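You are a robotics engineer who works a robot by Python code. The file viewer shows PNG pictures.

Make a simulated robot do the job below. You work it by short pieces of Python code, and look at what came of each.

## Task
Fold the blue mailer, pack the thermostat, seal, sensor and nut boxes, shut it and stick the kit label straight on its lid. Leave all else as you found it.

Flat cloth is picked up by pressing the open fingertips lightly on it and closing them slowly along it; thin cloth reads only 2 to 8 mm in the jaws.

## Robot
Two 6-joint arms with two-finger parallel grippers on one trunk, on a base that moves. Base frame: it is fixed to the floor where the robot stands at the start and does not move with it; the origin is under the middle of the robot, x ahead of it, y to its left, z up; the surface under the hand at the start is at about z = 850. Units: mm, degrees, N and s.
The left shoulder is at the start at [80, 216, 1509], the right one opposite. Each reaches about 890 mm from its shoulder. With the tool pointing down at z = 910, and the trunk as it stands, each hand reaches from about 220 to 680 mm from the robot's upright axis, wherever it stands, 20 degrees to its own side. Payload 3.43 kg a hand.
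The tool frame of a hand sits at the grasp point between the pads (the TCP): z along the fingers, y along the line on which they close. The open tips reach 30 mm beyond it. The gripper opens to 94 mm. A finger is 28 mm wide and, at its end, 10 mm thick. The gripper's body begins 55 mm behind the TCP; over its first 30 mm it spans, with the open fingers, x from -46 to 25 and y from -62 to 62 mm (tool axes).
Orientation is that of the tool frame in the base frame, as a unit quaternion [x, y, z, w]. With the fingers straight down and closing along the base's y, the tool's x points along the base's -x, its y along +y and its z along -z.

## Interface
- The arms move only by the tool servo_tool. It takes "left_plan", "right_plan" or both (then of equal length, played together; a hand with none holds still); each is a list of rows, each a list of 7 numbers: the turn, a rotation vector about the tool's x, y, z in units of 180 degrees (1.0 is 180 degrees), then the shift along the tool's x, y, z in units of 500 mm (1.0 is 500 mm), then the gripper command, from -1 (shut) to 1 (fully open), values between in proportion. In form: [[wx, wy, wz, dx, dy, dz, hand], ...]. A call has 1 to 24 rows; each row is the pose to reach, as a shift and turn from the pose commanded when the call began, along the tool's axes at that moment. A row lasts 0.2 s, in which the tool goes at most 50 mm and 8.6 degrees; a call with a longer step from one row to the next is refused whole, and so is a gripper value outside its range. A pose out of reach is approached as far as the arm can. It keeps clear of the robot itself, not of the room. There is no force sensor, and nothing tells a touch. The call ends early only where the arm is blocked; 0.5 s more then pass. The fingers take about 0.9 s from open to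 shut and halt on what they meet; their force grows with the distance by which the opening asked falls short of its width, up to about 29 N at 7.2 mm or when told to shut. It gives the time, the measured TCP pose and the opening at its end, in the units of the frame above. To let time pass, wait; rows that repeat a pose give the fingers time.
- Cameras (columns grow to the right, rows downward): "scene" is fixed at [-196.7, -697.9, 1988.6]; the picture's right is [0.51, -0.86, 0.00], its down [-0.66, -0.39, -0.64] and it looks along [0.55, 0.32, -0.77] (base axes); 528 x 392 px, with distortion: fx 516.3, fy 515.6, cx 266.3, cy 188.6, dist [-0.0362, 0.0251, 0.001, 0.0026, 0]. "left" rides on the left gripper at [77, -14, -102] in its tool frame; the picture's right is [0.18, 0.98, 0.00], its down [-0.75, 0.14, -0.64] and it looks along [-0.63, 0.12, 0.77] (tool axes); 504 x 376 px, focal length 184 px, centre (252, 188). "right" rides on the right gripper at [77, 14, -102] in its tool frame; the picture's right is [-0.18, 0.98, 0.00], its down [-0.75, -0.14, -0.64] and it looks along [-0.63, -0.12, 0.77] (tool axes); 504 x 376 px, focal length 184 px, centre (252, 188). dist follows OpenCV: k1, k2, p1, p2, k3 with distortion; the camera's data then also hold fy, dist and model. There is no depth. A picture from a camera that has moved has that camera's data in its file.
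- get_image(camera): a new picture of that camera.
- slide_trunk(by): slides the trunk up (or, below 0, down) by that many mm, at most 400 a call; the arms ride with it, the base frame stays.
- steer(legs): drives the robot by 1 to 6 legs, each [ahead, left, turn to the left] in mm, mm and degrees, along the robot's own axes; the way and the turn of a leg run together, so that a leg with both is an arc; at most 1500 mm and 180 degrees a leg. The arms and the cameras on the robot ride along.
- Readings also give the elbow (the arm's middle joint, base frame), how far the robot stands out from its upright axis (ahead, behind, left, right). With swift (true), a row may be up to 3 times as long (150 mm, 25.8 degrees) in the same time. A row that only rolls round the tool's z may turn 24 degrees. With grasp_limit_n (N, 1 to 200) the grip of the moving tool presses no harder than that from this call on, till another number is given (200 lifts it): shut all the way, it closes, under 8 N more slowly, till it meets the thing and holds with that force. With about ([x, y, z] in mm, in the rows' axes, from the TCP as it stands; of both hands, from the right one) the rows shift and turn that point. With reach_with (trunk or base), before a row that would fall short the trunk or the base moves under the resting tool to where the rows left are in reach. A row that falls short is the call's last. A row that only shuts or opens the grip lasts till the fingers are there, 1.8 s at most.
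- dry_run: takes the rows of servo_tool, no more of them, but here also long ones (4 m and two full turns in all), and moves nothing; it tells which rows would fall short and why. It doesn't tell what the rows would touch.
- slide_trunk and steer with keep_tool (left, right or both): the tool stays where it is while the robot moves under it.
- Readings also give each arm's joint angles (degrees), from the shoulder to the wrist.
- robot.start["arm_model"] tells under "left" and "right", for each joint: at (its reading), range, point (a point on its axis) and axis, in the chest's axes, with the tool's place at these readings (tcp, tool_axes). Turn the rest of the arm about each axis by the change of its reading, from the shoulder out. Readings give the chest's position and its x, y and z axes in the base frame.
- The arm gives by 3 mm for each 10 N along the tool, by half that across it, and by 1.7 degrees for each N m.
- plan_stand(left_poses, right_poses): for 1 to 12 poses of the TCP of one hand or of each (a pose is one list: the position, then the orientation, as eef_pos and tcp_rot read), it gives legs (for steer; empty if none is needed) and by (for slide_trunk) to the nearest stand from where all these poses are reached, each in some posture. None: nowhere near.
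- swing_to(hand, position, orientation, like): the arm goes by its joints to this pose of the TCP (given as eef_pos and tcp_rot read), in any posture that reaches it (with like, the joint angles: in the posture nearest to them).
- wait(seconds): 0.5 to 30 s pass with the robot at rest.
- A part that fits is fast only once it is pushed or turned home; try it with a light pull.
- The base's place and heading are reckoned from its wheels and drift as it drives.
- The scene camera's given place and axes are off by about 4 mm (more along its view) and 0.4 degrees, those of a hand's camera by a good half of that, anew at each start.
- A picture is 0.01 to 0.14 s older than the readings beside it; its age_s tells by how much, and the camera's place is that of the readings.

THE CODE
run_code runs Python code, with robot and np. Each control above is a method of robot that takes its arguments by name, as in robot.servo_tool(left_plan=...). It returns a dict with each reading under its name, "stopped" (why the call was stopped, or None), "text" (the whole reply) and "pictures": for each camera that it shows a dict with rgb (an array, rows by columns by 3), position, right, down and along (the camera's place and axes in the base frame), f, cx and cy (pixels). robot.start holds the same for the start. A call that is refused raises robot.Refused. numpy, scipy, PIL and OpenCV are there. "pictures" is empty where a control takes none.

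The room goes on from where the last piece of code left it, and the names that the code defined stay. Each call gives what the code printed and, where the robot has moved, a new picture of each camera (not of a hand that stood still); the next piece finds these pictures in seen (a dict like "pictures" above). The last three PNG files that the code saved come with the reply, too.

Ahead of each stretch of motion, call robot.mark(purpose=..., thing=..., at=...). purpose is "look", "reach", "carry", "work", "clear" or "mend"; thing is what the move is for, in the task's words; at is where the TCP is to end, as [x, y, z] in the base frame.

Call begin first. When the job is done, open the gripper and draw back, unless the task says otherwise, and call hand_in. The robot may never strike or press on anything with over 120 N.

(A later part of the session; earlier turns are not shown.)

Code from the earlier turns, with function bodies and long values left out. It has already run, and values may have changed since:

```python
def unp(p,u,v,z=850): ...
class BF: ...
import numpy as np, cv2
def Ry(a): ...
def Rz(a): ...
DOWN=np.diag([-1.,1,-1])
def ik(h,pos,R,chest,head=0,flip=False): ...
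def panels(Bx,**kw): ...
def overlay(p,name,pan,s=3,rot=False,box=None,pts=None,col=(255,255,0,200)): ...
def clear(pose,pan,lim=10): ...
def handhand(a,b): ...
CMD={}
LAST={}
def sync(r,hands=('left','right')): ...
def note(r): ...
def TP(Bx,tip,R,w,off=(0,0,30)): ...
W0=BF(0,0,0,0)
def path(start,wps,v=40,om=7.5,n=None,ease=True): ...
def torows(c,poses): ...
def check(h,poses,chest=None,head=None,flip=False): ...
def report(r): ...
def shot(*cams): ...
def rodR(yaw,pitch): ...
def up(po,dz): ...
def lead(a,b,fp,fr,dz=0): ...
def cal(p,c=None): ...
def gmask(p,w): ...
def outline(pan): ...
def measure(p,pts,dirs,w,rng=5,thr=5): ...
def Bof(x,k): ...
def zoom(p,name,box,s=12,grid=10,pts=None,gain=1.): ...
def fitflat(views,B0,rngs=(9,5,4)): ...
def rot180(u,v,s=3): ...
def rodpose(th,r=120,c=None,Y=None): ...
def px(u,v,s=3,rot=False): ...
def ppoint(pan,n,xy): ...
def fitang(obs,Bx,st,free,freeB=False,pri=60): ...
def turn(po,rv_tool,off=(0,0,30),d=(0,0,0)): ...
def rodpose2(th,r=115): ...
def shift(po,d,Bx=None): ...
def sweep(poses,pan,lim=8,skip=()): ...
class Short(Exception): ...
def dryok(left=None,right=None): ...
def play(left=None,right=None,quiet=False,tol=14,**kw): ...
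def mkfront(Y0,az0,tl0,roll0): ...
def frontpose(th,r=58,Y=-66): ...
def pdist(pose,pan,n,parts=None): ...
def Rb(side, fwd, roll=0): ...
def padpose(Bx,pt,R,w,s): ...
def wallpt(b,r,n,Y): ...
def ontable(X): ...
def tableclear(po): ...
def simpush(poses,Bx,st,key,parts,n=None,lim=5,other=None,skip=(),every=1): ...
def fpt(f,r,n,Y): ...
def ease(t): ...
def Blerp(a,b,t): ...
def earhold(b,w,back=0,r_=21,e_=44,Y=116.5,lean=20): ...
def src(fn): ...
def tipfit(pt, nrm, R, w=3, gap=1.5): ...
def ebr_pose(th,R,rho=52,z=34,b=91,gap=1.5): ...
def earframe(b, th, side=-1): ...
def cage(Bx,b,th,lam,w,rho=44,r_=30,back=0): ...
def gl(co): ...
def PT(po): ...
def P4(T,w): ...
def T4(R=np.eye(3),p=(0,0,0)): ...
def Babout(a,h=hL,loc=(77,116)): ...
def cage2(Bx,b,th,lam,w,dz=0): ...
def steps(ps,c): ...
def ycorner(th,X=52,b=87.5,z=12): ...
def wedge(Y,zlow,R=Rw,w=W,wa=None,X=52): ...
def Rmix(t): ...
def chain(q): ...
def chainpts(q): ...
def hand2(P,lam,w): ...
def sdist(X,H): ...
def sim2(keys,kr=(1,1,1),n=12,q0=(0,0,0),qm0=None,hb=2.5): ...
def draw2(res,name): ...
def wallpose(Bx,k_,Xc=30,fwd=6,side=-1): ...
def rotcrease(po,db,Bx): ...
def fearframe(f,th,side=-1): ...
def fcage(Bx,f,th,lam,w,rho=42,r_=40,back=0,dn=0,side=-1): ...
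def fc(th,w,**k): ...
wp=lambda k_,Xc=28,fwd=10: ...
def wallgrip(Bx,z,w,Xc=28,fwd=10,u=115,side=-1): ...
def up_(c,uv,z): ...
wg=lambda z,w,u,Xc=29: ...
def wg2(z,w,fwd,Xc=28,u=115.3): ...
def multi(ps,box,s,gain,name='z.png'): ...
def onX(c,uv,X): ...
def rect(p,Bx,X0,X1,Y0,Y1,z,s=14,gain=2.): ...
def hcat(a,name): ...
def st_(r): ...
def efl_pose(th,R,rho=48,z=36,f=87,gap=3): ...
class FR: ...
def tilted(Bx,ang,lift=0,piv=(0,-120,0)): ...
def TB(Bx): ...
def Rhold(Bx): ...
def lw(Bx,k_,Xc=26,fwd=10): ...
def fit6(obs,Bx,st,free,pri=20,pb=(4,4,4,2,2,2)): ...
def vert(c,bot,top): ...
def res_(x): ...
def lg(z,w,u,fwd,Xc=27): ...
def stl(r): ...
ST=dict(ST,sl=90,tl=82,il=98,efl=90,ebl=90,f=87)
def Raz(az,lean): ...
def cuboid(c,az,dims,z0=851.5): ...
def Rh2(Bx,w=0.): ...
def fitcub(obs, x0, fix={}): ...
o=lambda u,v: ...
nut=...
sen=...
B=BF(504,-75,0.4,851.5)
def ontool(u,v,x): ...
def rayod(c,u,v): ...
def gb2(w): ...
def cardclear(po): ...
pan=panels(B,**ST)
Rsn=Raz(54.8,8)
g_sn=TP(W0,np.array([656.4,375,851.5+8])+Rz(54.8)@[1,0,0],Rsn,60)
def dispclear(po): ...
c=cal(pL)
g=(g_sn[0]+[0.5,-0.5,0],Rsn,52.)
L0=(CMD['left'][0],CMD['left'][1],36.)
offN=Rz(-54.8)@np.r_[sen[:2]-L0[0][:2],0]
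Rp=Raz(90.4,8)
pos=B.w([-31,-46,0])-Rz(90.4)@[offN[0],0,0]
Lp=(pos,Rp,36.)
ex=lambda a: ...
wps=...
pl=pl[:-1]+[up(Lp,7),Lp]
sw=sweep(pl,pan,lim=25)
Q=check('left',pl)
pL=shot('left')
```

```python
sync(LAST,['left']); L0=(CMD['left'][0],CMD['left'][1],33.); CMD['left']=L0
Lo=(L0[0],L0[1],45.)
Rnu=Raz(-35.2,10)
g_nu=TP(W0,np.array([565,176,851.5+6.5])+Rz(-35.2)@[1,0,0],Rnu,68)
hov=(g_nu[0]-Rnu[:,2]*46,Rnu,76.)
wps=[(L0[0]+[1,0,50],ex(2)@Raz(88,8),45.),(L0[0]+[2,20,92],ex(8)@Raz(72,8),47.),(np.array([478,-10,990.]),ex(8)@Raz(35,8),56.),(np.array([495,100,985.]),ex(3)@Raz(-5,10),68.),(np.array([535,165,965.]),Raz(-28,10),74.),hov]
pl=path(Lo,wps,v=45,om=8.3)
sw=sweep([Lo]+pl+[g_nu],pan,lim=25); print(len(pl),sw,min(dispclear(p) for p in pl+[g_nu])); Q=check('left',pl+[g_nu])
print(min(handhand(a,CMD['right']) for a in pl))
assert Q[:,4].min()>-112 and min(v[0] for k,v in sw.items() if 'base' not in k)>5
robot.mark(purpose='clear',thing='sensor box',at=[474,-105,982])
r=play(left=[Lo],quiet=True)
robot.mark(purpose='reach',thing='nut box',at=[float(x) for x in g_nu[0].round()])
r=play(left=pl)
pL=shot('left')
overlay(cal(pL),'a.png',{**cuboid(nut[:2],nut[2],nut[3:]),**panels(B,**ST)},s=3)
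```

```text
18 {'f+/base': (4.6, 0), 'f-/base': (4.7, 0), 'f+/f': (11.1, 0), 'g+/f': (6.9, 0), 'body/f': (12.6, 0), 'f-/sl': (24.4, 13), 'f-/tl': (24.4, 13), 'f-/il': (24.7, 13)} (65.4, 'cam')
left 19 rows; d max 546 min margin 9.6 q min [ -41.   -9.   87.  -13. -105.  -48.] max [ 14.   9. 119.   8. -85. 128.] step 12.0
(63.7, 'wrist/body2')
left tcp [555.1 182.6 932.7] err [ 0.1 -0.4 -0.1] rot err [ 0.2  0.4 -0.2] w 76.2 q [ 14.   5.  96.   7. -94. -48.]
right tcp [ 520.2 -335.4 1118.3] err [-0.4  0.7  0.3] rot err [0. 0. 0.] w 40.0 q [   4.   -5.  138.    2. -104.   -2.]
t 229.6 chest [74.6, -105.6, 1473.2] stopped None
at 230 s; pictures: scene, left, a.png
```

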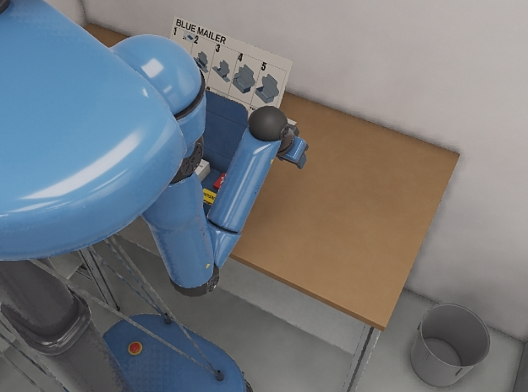

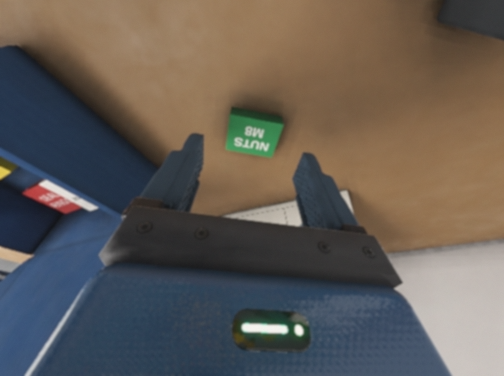

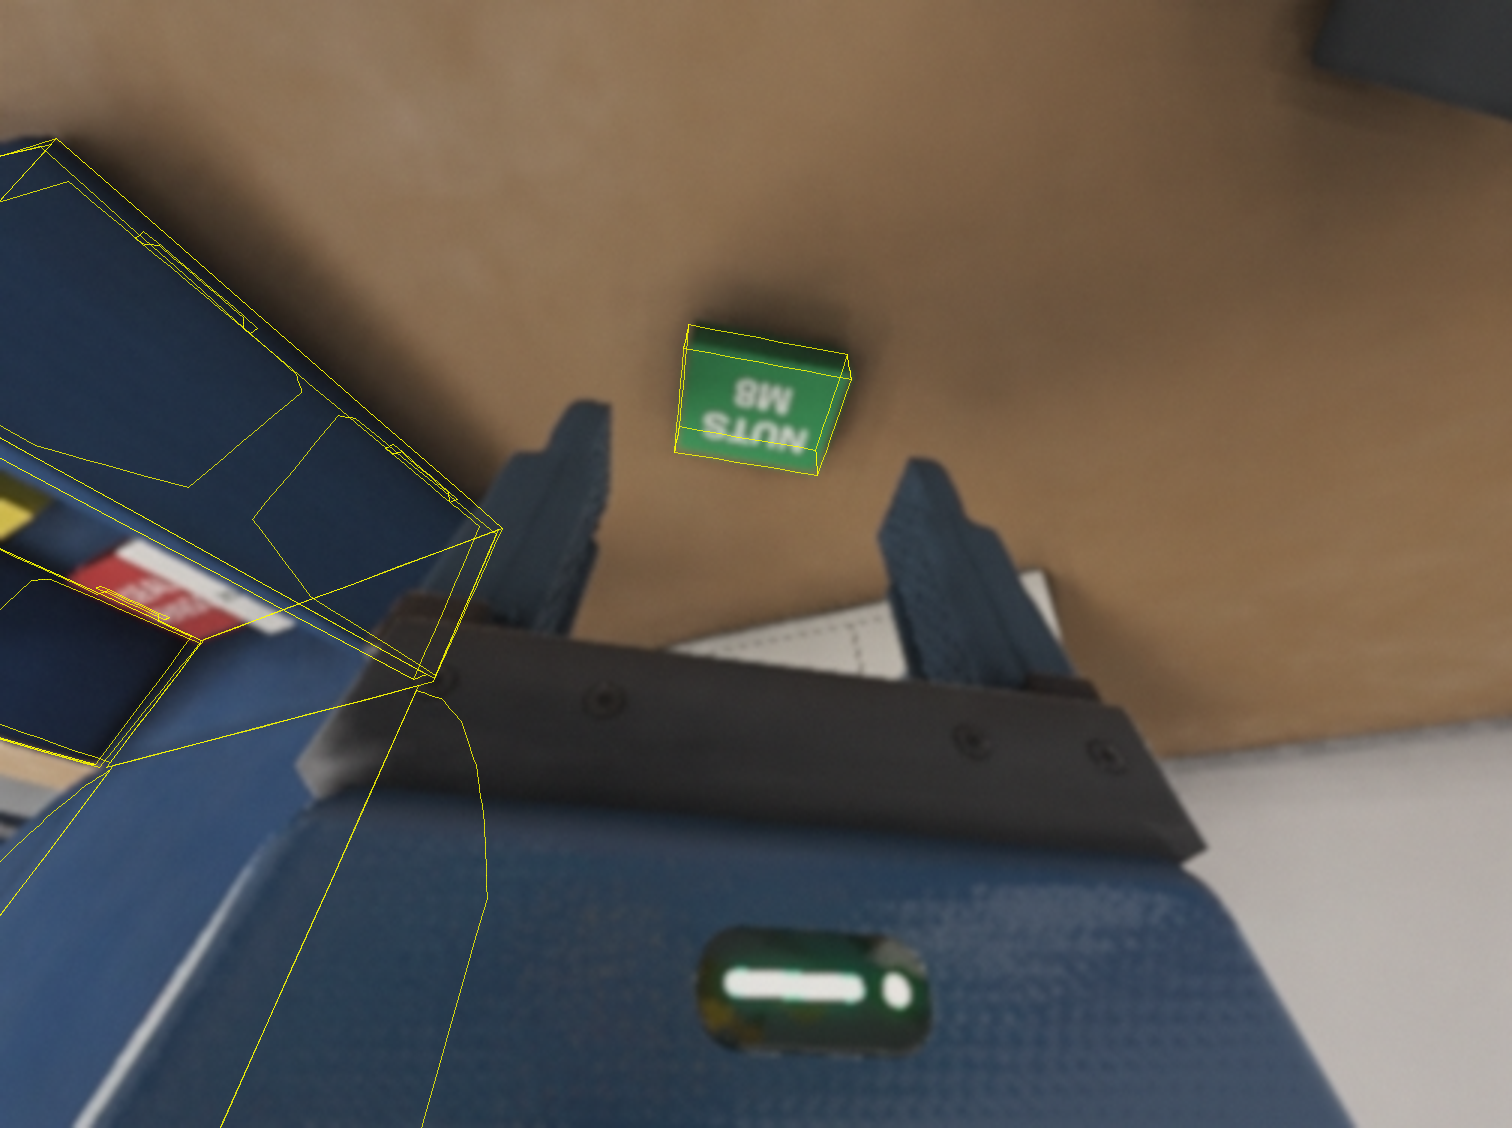

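```python
sync(LAST,['left']); CMD['left']=(CMD['left'][0],CMD['left'][1],76.)
g=(g_nu[0],Rnu,66.)
r=play(left=path(CMD['left'],[g],n=3),quiet=True)
r=play(left=[(g[0],g[1],0.)],grasp_limit_n=14)
pL=shot('left')
overlay(cal(pL),'a.png',cuboid(nut[:2],nut[2],nut[3:]),s=3,box=(130,30,380,260))
sync(LAST,['left']); L0=(CMD['left'][0],CMD['left'][1],51.); CMD['left']=L0
offN=Rz(35.2)@np.r_[nut[:2]-L0[0][:2],0]; print(offN)
Rp=Raz(0.4,10)
pos=B.w([-29,50,0])-Rz(.4)@[offN[0],0,0]; pos[2]=L0[0][2]+3.2
Lp=(pos,Rp,51.)
wps=[(L0[0]+[-14,2,55],Raz(-32,10),51.),(np.array([512,120,982.]),ex(2)@Raz(-18,10),51.),(pos+[6,35,98],ex(3)@Raz(-3,10),51.),(pos+[0,3,55],Rp,51.),Lp]
pl=path(L0,wps,v=43); pl=pl[:-1]+[up(Lp,7),Lp]
print(pos,len(pl),sweep(pl,pan,lim=25))
Q=check('left',pl)
print([np.round(p[0]) for p in pl])
```

```text
left tcp [563.  179.  886.1] err [ 1.4  0.6 -1.4] rot err [ 0.  -0.1  0. ] w 49.3 q [ 13.   5.  86.   8. -85. -48.]
right tcp [ 520.4 -335.2 1118.3] err [-0.2  0.9  0.3] rot err [0. 0. 0.] w 40.0 q [   4.   -5.  138.    2. -104.   -2.]
t 232.2 chest [74.9, -105.3, 1473.2] stopped None
[ 3.38586545 -1.40004082  0.        ]
[471.26586075 -25.22731262 889.3       ] 11 {'f-/sl': (22.6, 4), 'f-/tl': (22.5, 4), 'f-/il': (22.8, 4), 'f+/efl': (21.8, 6), 'f+/sl': (18.5, 6), 'f+/tl': (17.4, 6), 'f+/il': (17.4, 6), 'g+/efl': (22.8, 8), 'g+/sl': (24.7, 7), 'g+/tl': (19.3, 7), 'g+/il': (19.3, 7), 'f+/base': (3.4, 10), 'f-/base': (3.4, 10), 'body/f': (17.5, 10), 'body/efl': (13.7, 10), 'body/sl': (12.0, 10), 'body/tl': (9.4, 10), 'body/il': (9.4, 10)}
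left 11 rows; d max 530 min margin 16.6 q min [-26.  -8.  91.  -4. -98. -47.] max [ 13.   4. 119.   7. -84.  26.] step 13.0
[array([558., 180., 908.]), array([546., 177., 944.]), array([528., 147., 964.]), array([511., 116., 982.]), array([499.,  77., 984.]), array([486.,  39., 986.]), array([476.,   4., 979.]), array([472., -20., 947.]), array([471., -24., 907.]), array([471., -25., 896.]), array([471., -25., 889.])]
at 232 s; pictures: scene, left, a.png
```

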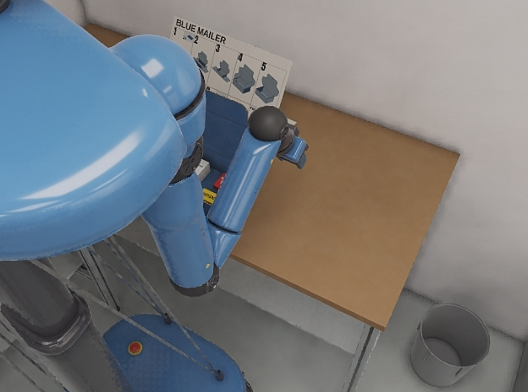

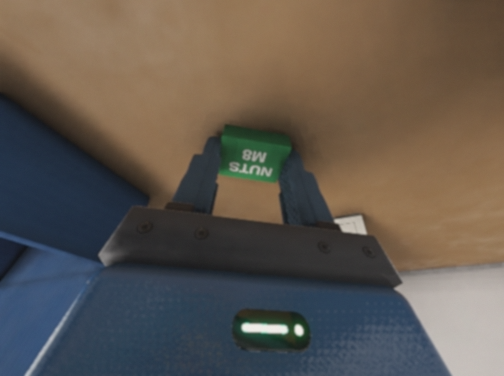

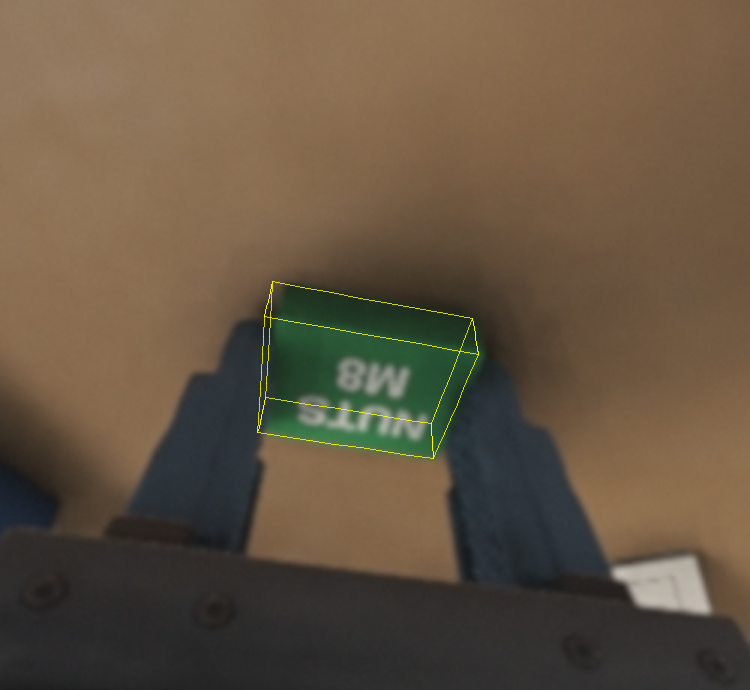

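```python
robot.mark(purpose='carry',thing='nut box',at=[float(x) for x in pos.round()])
r=play(left=[(p,R,0.) for p,R,w in pl])
pL,pR,pS=shot('left','right','scene')
overlay(cal(pL),'a.png',panels(B,**ST),s=3)
overlay(cal(pR),'b.png',panels(B,**ST),s=3)
```

```text
left tcp [471.5 -25.7 890.6] err [ 0.2 -0.5  1.3] rot err [ 0.1 -0.1 -0. ] w 49.2 q [-26.  -7. 100.  -5. -85.  26.]
right tcp [ 521.9 -335.2 1118.1] err [1.3 0.9 0.1] rot err [0. 0. 0.] w 40.0 q [   4.   -5.  138.    2. -104.   -2.]
t 234.9 chest [75.1, -106.9, 1472.5] stopped None
at 235 s; pictures: scene, left, a.png, b.png
```

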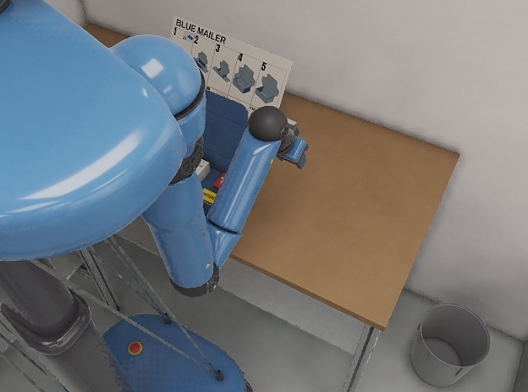

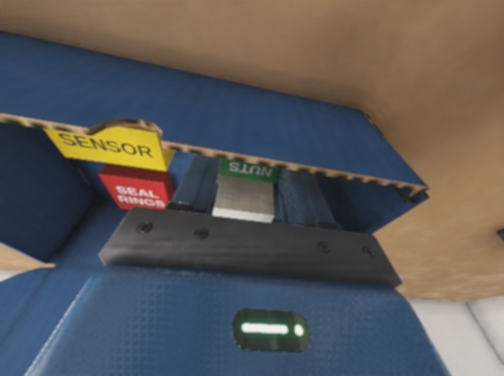

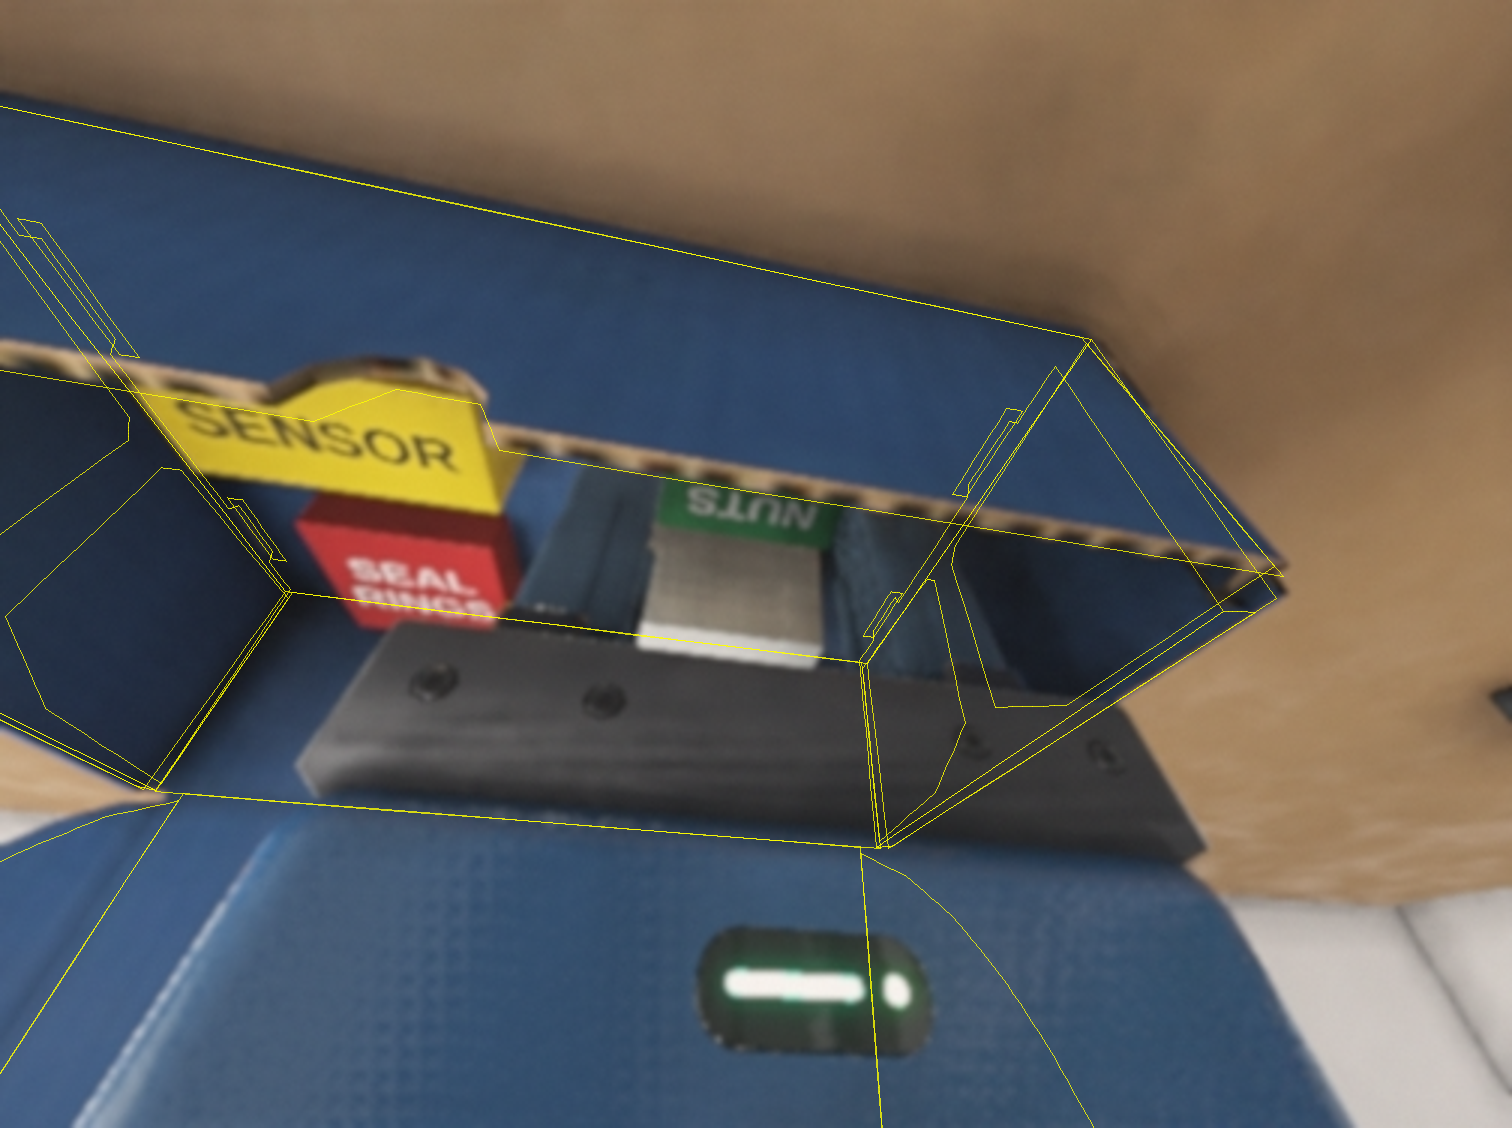

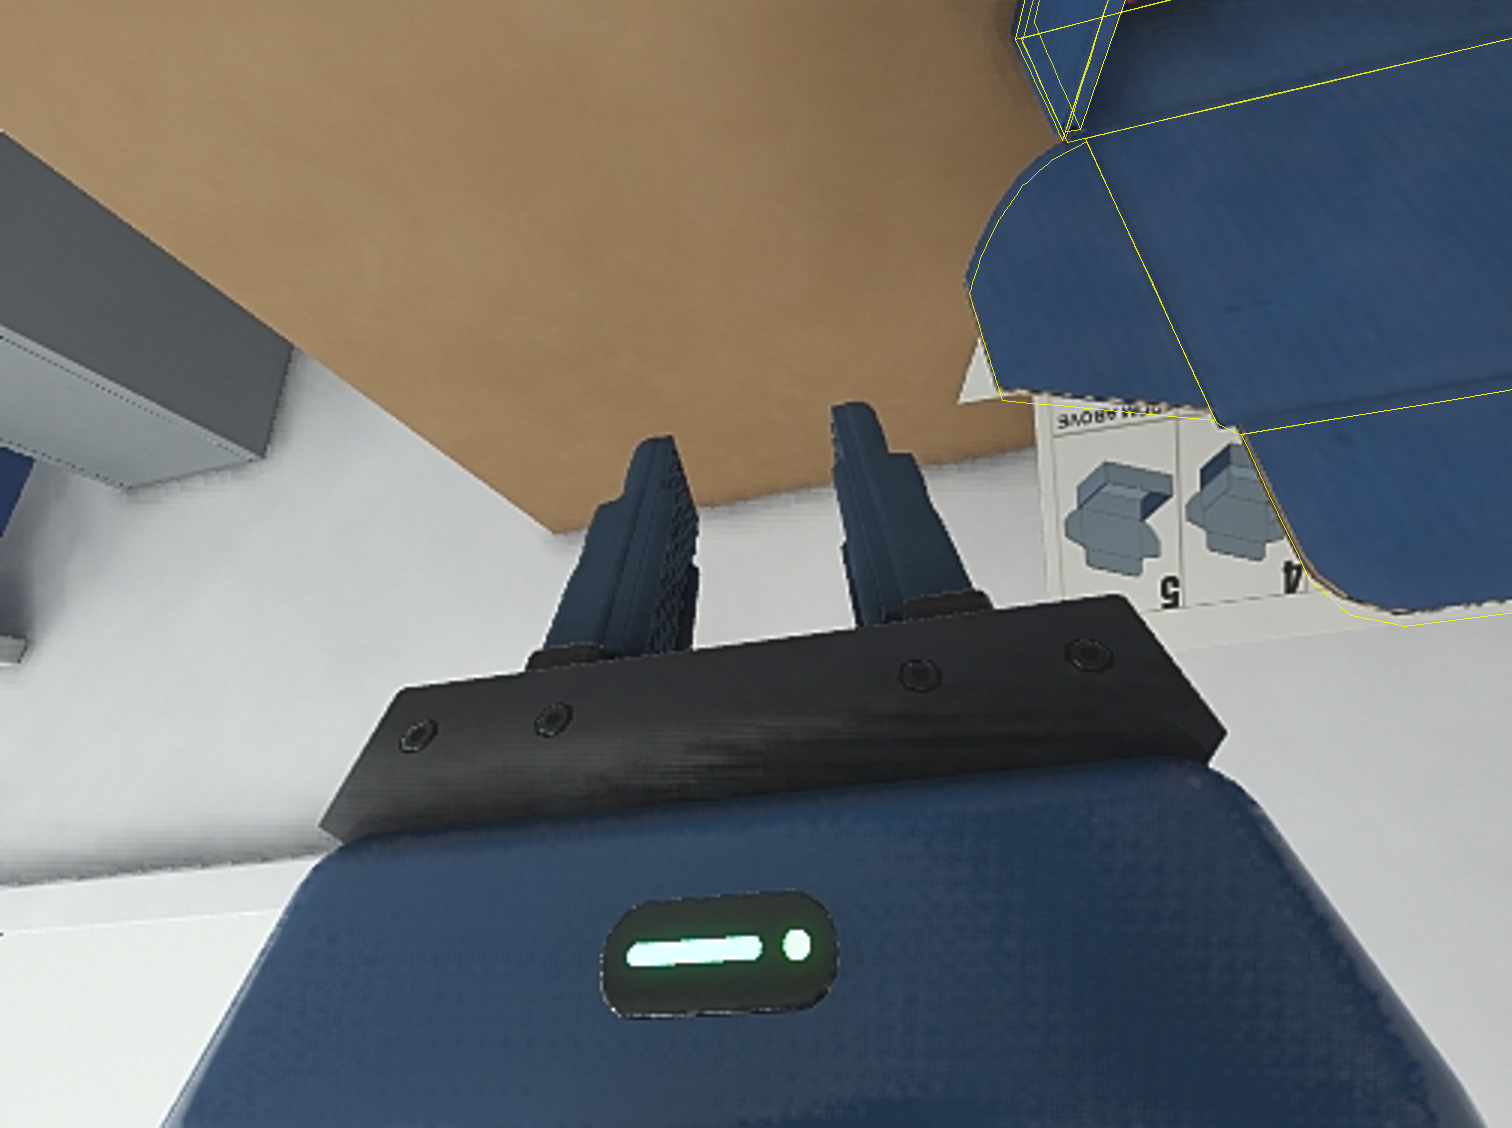

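```python
def flappose(Bx,st,side,lam,phi,w,e0=38,q0=104,gam=14,back=0,off=0):
    s=dict(st); s.update(lid=lam,dl=phi,dr=phi)
    M=panels(Bx,**s)['d'+side][1]
    sg=1 if side=='l' else -1
    e=M[:3,0]; q=-sg*M[:3,1]; nrm=M[:3,2]
    g=np.radians(gam); z=-q*np.cos(g)-e*np.sin(g); x=e*np.cos(g)-q*np.sin(g)
    R_=np.array([x,np.cross(z,x),z]).T
    tip=M[:3,3]+e*e0+q*q0+nrm*off
    return (tip-z*(30+back),R_,float(w))
seq=[(0,0,50),(0,0,0),(2,25,0),(4,50,0),(6,75,0),(8,101,0),(20,101,0),(35,101,0),(52,101,0),(52,95,50)]
for gam in (14,22):
  for ch in ([75,-106,1473],[75,-106,1509],[20,-75,1509],[-20,-75,1509]):
    print('gam',gam,ch)
    for h,sd in(('left','l'),('right','r')):
        ps=[flappose(B,ST,sd,l,p,12,gam=gam,back=b) for l,p,b in seq]
        Q=check(h,ps,chest=ch)
ps=[flappose(B,ST,'l',l,p,12,back=b) for l,p,b in seq]
print(np.round(check('left',ps,chest=[75,-106,1509])))
print([p[0].round() for p in ps])
```

```text
gam 14 [75, -106, 1473]
left 10 rows; d max 485 min margin -12.7 q min [ -53.  -39.  102.  -65. -128.  -84.] max [  4.  20. 129.  18. -45.  86.] step 38.0
right 10 rows; d max 486 min margin -10.9 q min [ -66.  -31.  102.  -64. -126.  -77.] max [ -4.  20. 125.  17. -58.  89.] step 32.0
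gam 14 [75, -106, 1509]
left 10 rows; d max 501 min margin -7.1 q min [ -53.  -37.   98.  -69. -122.  -86.] max [  4.  18. 123.  16. -43.  93.] step 42.0
right 10 rows; d max 503 min margin -5.3 q min [ -66.  -30.   98.  -67. -120.  -79.] max [ -4.  18. 120.  16. -55.  96.] step 34.0
gam 14 [20, -75, 1509]
left 10 rows; d max 550 min margin -1.8 q min [ -45.  -28.   86.  -64. -117.  -83.] max [ -0.  26. 114.  16. -41.  85.] step 36.0
right 10 rows; d max 549 min margin -2.0 q min [ -43.  -29.   86.  -64. -117.  -84.] max [  0.  26. 115.  16. -40.  85.] step 37.0
gam 14 [-20, -75, 1509]
left 10 rows; d max 586 min margin 2.3 q min [ -37.  -23.   75.  -59. -113.  -84.] max [ -0.  32. 108.  15. -37.  79.] step 35.0
right 10 rows; d max 585 min margin 2.1 q min [ -35.  -24.   75.  -59. -113.  -85.] max [  0.  32. 109.  15. -36.  78.] step 35.0
gam 22 [75, -106, 1473]
left 10 rows; d max 491 min margin -11.1 q min [ -61.  -38.  101.  -78. -126.  -84.] max [  9.  20. 129.  27. -48. 101.] step 42.0
right 10 rows; d max 489 min margin -8.7 q min [ -71.  -30.  101.  -76. -124.  -77.] max [  1.  19. 125.  27. -60. 101.] step 33.0
gam 22 [75, -106, 1509]
left 10 rows; d max 508 min margin -5.8 q min [ -61.  -36.   97.  -84. -121.  -87.] max [  9.  17. 123.  25. -47. 109.] step 44.0
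right 10 rows; d max 510 min margin -3.4 q min [ -71.  -28.   96.  -79. -118.  -80.] max [  1.  17. 121.  25. -59. 108.] step 35.0
gam 22 [20, -75, 1509]
left 10 rows; d max 554 min margin -0.3 q min [ -49.  -27.   84.  -81. -115.  -85.] max [  4.  25. 114.  24. -43. 103.] step 43.0
right 10 rows; d max 554 min margin -0.6 q min [ -48.  -28.   84.  -81. -116.  -85.] max [  5.  25. 115.  24. -42. 103.] step 44.0
gam 22 [-20, -75, 1509]
left 10 rows; d max 590 min margin 3.7 q min [ -40.  -23.   73.  -80. -111.  -86.] max [  4.  31. 109.  24. -38. 100.] step 45.0
right 10 rows; d max 590 min margin 3.4 q min [ -38.  -24.   73.  -80. -112.  -87.] max [  4.  32. 109.  24. -36. 100.] step 46.0
left 10 rows; d max 501 min margin -7.1 q min [ -53.  -37.   98.  -69. -122.  -86.] max [  4.  18. 123.  16. -43.  93.] step 42.0
[[   4.   18.  103.   16. -122.  -85.]
 [   2.   15.   98.   15. -114.  -86.]
 [   1.    7.  109.   14. -109.  -61.]
 [  -3.    0.  116.    8. -102.  -34.]
 [ -10.   -4.  120.    0.  -97.   -5.]
 [ -18.   -5.  120.   -9.  -96.   27.]
 [ -23.  -16.  123.  -15.  -78.   33.]
 [ -30.  -26.  120.  -30.  -55.   51.]
 [ -41.  -30.  106.  -68.  -43.   93.]
 [ -53.  -37.  113.  -69.  -52.   93.]]
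[array([ 585.,   91., 1109.]), array([ 584.,   79., 1061.]), array([ 560.,   75., 1061.]), array([ 540.,   63., 1059.]), array([ 527.,   45., 1057.]), array([ 522.,   25., 1055.]), array([ 497.,   25., 1039.]), array([ 471.,   25., 1014.]), array([451.,  24., 977.]), array([405.,  28., 998.])]
at 235 s; pictures: none, as the robot has not moved
```

```python
def marg(h,ps,ch):
    r_=[ik(h,p,R_,ch,0.) for p,R_,w in ps]
    return round(min(x[2] for x in r_),0),round(max(x[1] for x in r_))
def flapseq(sd):
    return [flappose(B,ST,sd,l,p,12,gam=g,back=b,q0=102) for l,p,g,b in [(0,0,35,55),(0,0,35,0),(2,25,30,0),(4,50,24,0),(6,75,18,0),(8,101,14,0),(30,101,14,0),(52,101,14,0),(52,95,14,42)]]
def lidpt(Bx,lam,tau,q=None,t=None,Y=0,off=0):
    s=dict(ST); s.update(lid=lam,tuck=tau); pn=panels(Bx,**s)
    M=pn['lid'][1] if t is None else pn['tuck'][1]
    return M[:3,3]+M[:3,0]*(q if t is None else t)+M[:3,1]*Y-M[:3,2]*off
tk=[]
for lam,tau,lean in [(52,-25,12),(52,0,12),(52,40,12),(52,80,12),(58,110,26),(70,110,35)]:
    R_=Rb(0,lean,90); pB=lidpt(B,lam,tau,t=45,Y=-20); tk.append((pB+[40,0,0]-R_[:,2]*30,R_,90.))
def labpose(tip,az,pitch,roll):
    R_=Rz(az)@Ry(-(90-pitch))@Rz(roll)@DOWN
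    return (np.array(tip)-R_[:,2]*30,R_,20.)
for roll in (90,-90):
    print(roll,labpose([430,422,922],-17,5,roll)[1].round(2))
for ch in ([-20,-75,1473],[-20,-50,1473],[-50,-50,1473],[-80,-50,1473],[-50,-50,1509],[-50,-20,1473],[-80,-20,1450]):
    print(ch,'flapL',marg('left',flapseq('l'),ch),'flapR',marg('right',flapseq('r'),ch),'tuck',marg('right',tk,ch),
      'pick',[marg('left',[labpose([430,422,922],-17,5,ro),labpose([380,437,925],-17,5,ro)],ch) for ro in (90,-90)],'put',[marg('left',[labpose([462,-92,940],0,12,ro),labpose([410,-92,945],0,12,ro)],ch) for ro in (90,-90)])
```

```text
90 [[-0.29 -0.08  0.95]
 [-0.96  0.03 -0.29]
 [-0.   -1.   -0.09]]
-90 [[ 0.29  0.08  0.95]
 [ 0.96 -0.03 -0.29]
 [-0.    1.   -0.09]]
[-20, -75, 1473] flapL (np.float64(1.0), 587) flapR (np.float64(1.0), 591) tuck (np.float64(0.0), 487) pick [(np.float64(25.0), 652), (np.float64(20.0), 652)] put [(np.float64(2.0), 564), (np.float64(44.0), 564)]
[-20, -50, 1473] flapL (np.float64(2.0), 585) flapR (np.float64(0.0), 594) tuck (np.float64(-0.0), 478) pick [(np.float64(26.0), 639), (np.float64(18.0), 639)] put [(np.float64(2.0), 575), (np.float64(42.0), 575)]
[-50, -50, 1473] flapL (np.float64(6.0), 612) flapR (np.float64(4.0), 621) tuck (np.float64(2.0), 496) pick [(np.float64(30.0), 647), (np.float64(18.0), 647)] put [(np.float64(2.0), 585), (np.float64(47.0), 585)]
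[-80, -50, 1473] flapL (np.float64(10.0), 640) flapR (np.float64(9.0), 648) tuck (np.float64(4.0), 519) pick [(np.float64(34.0), 655), (np.float64(19.0), 655)] put [(np.float64(1.0), 596), (np.float64(52.0), 596)]
[-50, -50, 1509] flapL (np.float64(10.0), 628) flapR (np.float64(9.0), 636) tuck (np.float64(8.0), 522) pick [(np.float64(28.0), 676), (np.float64(28.0), 676)] put [(np.float64(10.0), 615), (np.float64(47.0), 615)]
[-50, -20, 1473] flapL (np.float64(7.0), 611) flapR (np.float64(3.0), 626) tuck (np.float64(1.0), 487) pick [(np.float64(32.0), 632), (np.float64(17.0), 632)] put [(np.float64(2.0), 598), (np.float64(45.0), 598)]
[-80, -20, 1450] flapL (np.float64(8.0), 630) flapR (np.float64(5.0), 644) tuck (np.float64(-0.0), 499) pick [(np.float64(36.0), 622), (np.float64(12.0), 622)] put [(np.float64(-3.0), 591), (np.float64(49.0), 591)]
at 235 s; pictures: none, as the robot has not moved
```

```python
sync(LAST); L0=(CMD['left'][0],CMD['left'][1],49.); CMD['left']=L0; CMD['right']=(CMD['right'][0],CMD['right'][1],40.)
Lo=(L0[0]-[0,0,.7],L0[1],61.)
apL=flappose(B,ST,'l',0,0,34,gam=35,back=58,q0=102); apR=flappose(B,ST,'r',0,0,34,gam=35,back=58,q0=102)
print(apL[0],apR[0])
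preL=(apL[0]+[-25,5,-5],Ry(-16)@apL[1],34.); preR=(apR[0]+[-25,-10,0],Ry(-16)@apR[1],34.)
wps=[(L0[0]+[-2,0,55],L0[1],61.),(np.array([468,-5,995.]),Rb(-4,15,-12),58.),(np.array([485,90,1045.]),Rb(-18,18,-50),44.),preL]
pl=path(Lo,wps,v=45,om=8.3)
pr=path(CMD['right'],[preR],n=len(pl))
print(len(pl),sweep([Lo]+pl,pan,lim=25),sweep(pr,pan,lim=25))
Q=check('left',pl); Q2=check('right',pr)
check('left',[preL],chest=[-75,-45,1473]); check('right',[preR],chest=[-75,-45,1473])
dryok(left=[Lo]+pl,right=[CMD['right']]+pr)
```

```text
[ 584.68893868  122.54285086 1101.73385595] [ 587.43920235 -271.39700166 1101.73385595]
14 {'f+/base': (4.1, 0), 'f-/base': (4.0, 0), 'body/f': (17.9, 0), 'f+/efl': (21.1, 2), 'g+/efl': (19.3, 0), 'body/efl': (14.4, 0), 'g+/sl': (21.8, 0), 'body/sl': (12.8, 0), 'g+/tl': (15.8, 1), 'body/tl': (10.1, 0), 'f+/il': (17.6, 2), 'g+/il': (15.8, 0), 'body/il': (10.1, 0), 'f+/sl': (23.6, 2), 'f+/tl': (17.6, 2), 'f+/dl': (17.1, 12)} {}
left 14 rows; d max 474 min margin 0.2 q min [ -26.  -12.  105.   -4. -115.  -94.] max [ 20.  10. 128.  42. -89.  26.] step 13.0
right 14 rows; d max 426 min margin 3.3 q min [   4.   -5.  116.    4. -112.  -87.] max [  13.    8.  137.   41. -100.   -6.] step 7.0
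left 1 rows; d max 561 min margin 15.0 q min [   8.   29.   83.   37. -100.  -92.] max [   8.   29.   83.   37. -100.  -92.] step 0
right 1 rows; d max 572 min margin 11.2 q min [  16.   32.   79.   39. -104.  -98.] max [  16.   32.   79.   39. -104.  -98.] step 0
at 235 s; pictures: scene
```

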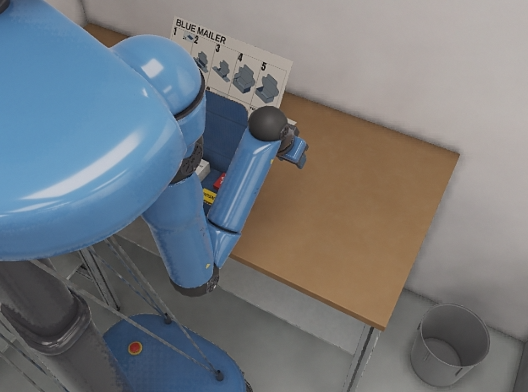

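```python
preL=(apL[0]+[-32,8,-5],Ry(-22)@apL[1],34.); preR=(apR[0]+[-32,-10,-3],Ry(-21)@apR[1],34.)
wps=[(L0[0]+[-2,0,55],L0[1],61.),(np.array([468,-5,995.]),Rb(-4,17,-12),58.),(np.array([485,90,1045.]),Rb(-18,24,-50),44.),preL]
pl=path(Lo,wps,v=45,om=8.3)
pr=path(CMD['right'],[preR],n=len(pl))
sw=sweep(pl[3:],pan,lim=25); print(len(pl),sw,sweep(pr,pan,lim=25))
Q=check('left',pl); Q2=check('right',pr)
assert Q[:,4].min()>-112
robot.mark(purpose='clear',thing='nut box',at=[468,-5,995])
r=play(left=[Lo],quiet=True)
robot.mark(purpose='reach',thing="blue mailer's dust flaps",at=[584,85,1055])
r=play(left=pl,right=pr)
r=robot.steer(legs=[[-148,62,0]],keep_tool='both'); note(r); sync(r); report(r); print(r['robot x, y, heading'])
pL,pR,pS=shot('left','right','scene')
overlay(cal(pL),'a.png',panels(B,**ST),s=3)
overlay(cal(pR),'b.png',panels(B,**ST),s=3)
```

```text
15 {'f+/dl': (22.7, 9)} {}
left 15 rows; d max 475 min margin 4.1 q min [ -26.  -15.  105.   -4. -111.  -98.] max [ 22.   6. 130.  43. -89.  26.] step 13.0
right 15 rows; d max 412 min margin 7.4 q min [   4.   -6.  119.    3. -108.  -91.] max [ 13.   4. 137.  41. -98.  -6.] step 7.0
left tcp [ 553.3  130.8 1094.9] err [ 0.6  0.3 -1.8] rot err [-0.  -0.1  0.1] w 34.5 q [  22.    6.  116.   43. -111.  -98.]
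right tcp [ 553.7 -282.8 1098.8] err [-1.7 -1.4  0.1] rot err [-0.2  0.2  0. ] w 34.1 q [  13.    4.  119.   40. -108.  -91.]
t 239.6 chest [75.2, -106.5, 1472.5] stopped None
left tcp [ 553.4  131.  1096. ] err [0. 0. 0.] rot err [0. 0. 0.] w 34.5 q [  9.  25.  88.  38. -97. -95.]
right tcp [ 554.9 -282.9 1098.9] err [0. 0. 0.] rot err [0. 0. 0.] w 34.1 q [  16.   28.   85.   40. -102. -100.]
t 243.3 chest [-71.8, -44.1, 1472.8] stopped None
[-72.2, -44.4, 0.6]
at 243 s; pictures: scene, right, left, a.png, b.png
```

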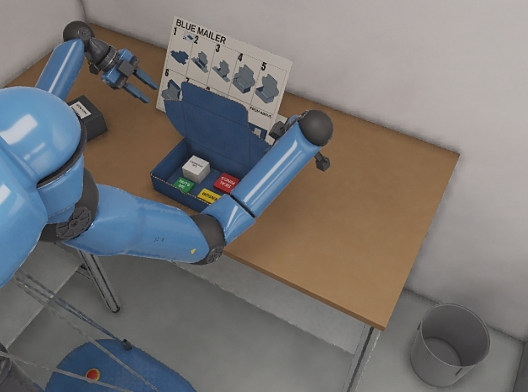

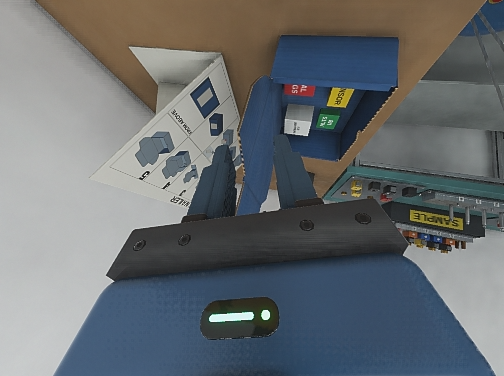

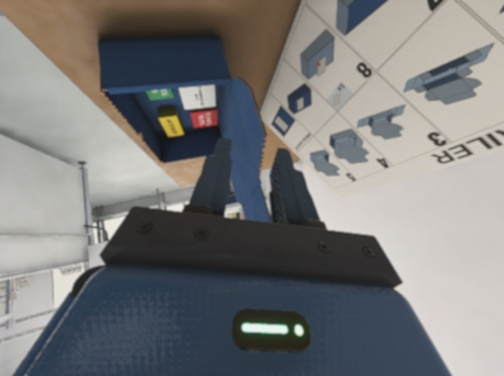

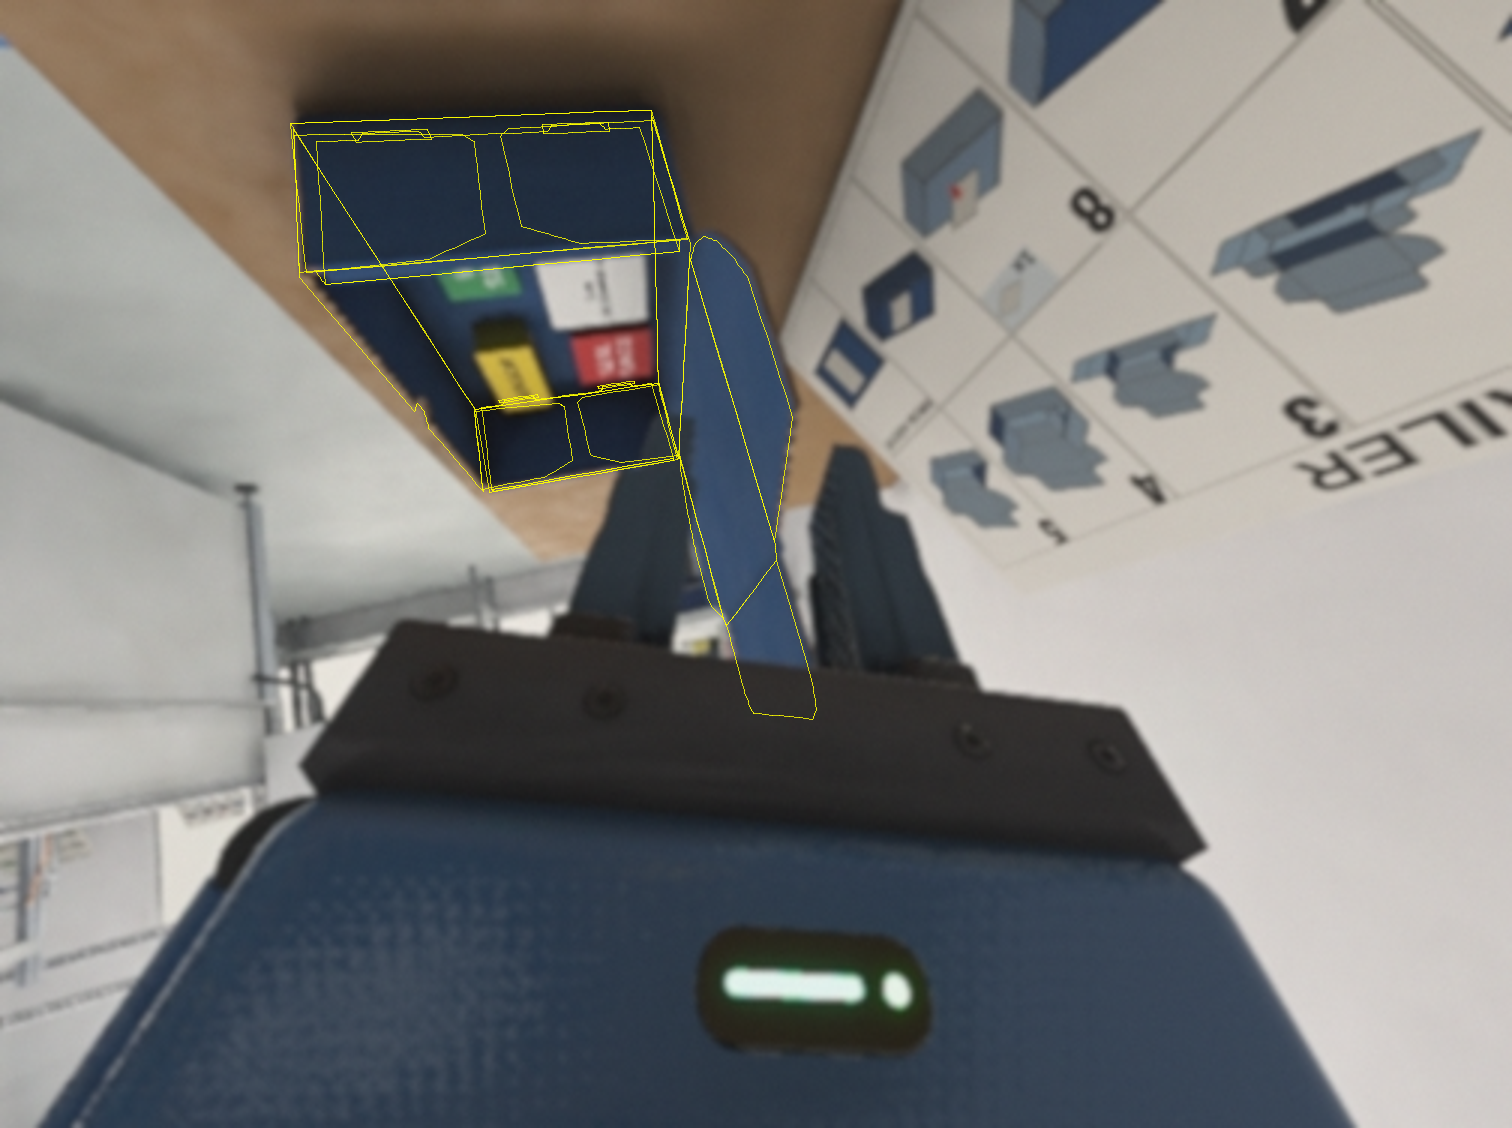

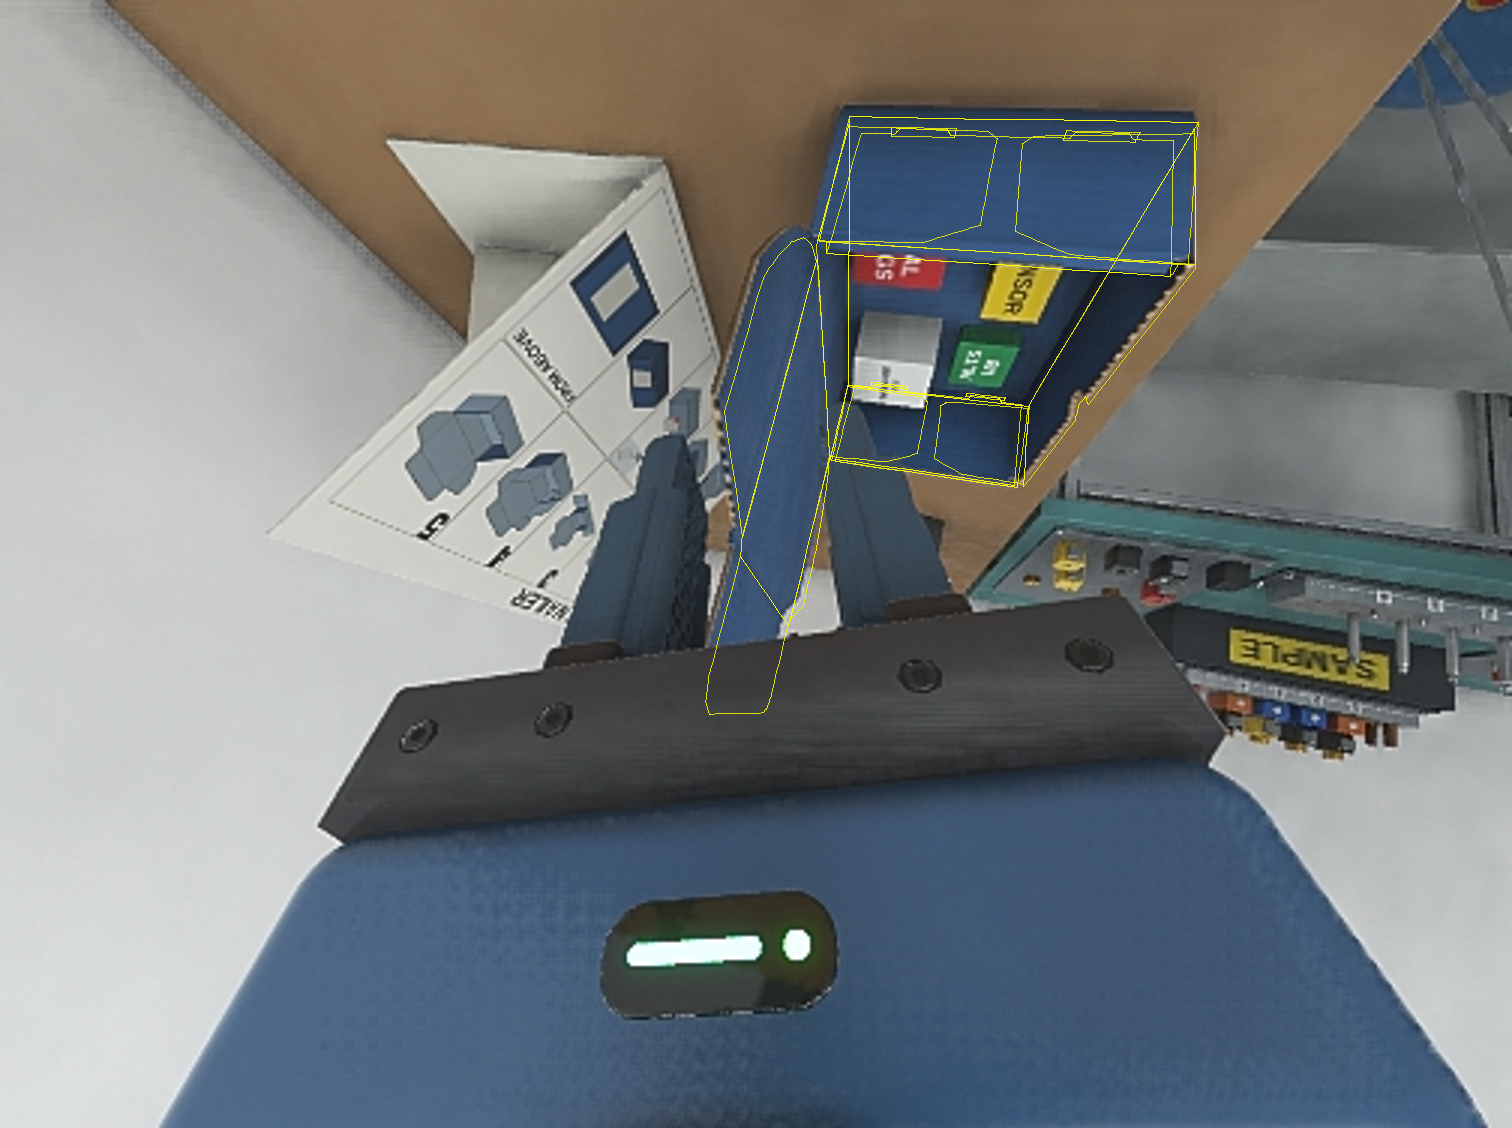

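```python
B=BF(504.5,-76.3,0.4,851.5); ST['lid']=-0.3; pan=panels(B,**ST)
CMD['left']=(CMD['left'][0],CMD['left'][1],34.); CMD['right']=(CMD['right'][0],CMD['right'][1],34.)
FP=lambda sd,l,p,w,g,b=0,q0=102,e0=38: flappose(B,ST,sd,l,p,w,gam=g,back=b,q0=q0,e0=e0)
ap={}
for h,sd in(('left','l'),('right','r')):
    a=FP(sd,-.3,0,34,35,54); a=(a[0]+[-2,0,0],Ry(-5)@a[1],34.)
    ap[h]=path(CMD[h],[a,FP(sd,-.3,0,30,35,22),FP(sd,-.3,0,22,35,0)],n=7)
    print(h,sweep(ap[h],pan,lim=15)); check(h,ap[h]); print(steps(ap[h],CMD[h]))
def foldrows(sd,n=14):
    t=np.cumsum(np.r_[.55,np.ones(n-2),.55]); t/=t[-1]
    return [(FP(sd,-.3+6.3*x,101*x,13,35-21*x),-.3+6.3*x,101*x) for x in t]
for h,sd in(('left','l'),('right','r')):
    fr=foldrows(sd); worst={}
    for po,l,p in fr:
        s=dict(ST); s.update(lid=l,dl=p,dr=p)
        for k,v in clear(po,panels(B,**s),15).items(): worst[k]=min(worst.get(k,99),v)
    print(h,worst); check(h,[x[0] for x in fr]); print(steps([x[0] for x in fr],ap[h][-1]))
print(handhand(foldrows('l')[-1][0],foldrows('r')[-1][0]))
```

```text
left {'f-/dl': (9.8, 6), 'f+/dl': (9.8, 6), 'g+/dl': (9.8, 6), 'g-/dl': (9.8, 6)}
left 7 rows; d max 635 min margin 11.6 q min [   3.   27.   56.   35. -103.  -93.] max [  8.  41.  86.  38. -98. -87.] step 7.0
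(np.float64(24.5), np.float64(4.6))
right {'f+/dr': (9.8, 6), 'f-/dr': (9.8, 6), 'g+/dr': (9.8, 6), 'g-/dr': (9.8, 6)}
right 7 rows; d max 642 min margin 8.6 q min [  10.   29.   53.   35. -106.  -99.] max [  16.   42.   82.   39. -101.  -94.] step 7.0
(np.float64(23.4), np.float64(4.4))
left {'f+/dl': 5.3, 'f-/dl': 5.3, 'g+/dl': 5.3, 'g-/dl': 5.3, 'body/tuck': 0.7, 'body2/tuck': 5.5}
left 14 rows; d max 622 min margin 17.1 q min [-20.  19.  62.  -9. -98. -83.] max [  2.  38.  96.  34. -91.  28.] step 9.0
(np.float64(8.4), np.float64(7.9))
right {'f+/dr': 5.3, 'f-/dr': 5.3, 'g+/dr': 5.3, 'g-/dr': 5.3, 'body/tuck': 1.0, 'body2/tuck': 5.5}
right 14 rows; d max 628 min margin 13.9 q min [ -11.   17.   59.   -6. -101.  -89.] max [ 10.  39.  99.  34. -93.  20.] step 9.0
(np.float64(8.4), np.float64(7.9))
(46.8, 'body2/body2')
at 243 s; pictures: none, as the robot has not moved
```

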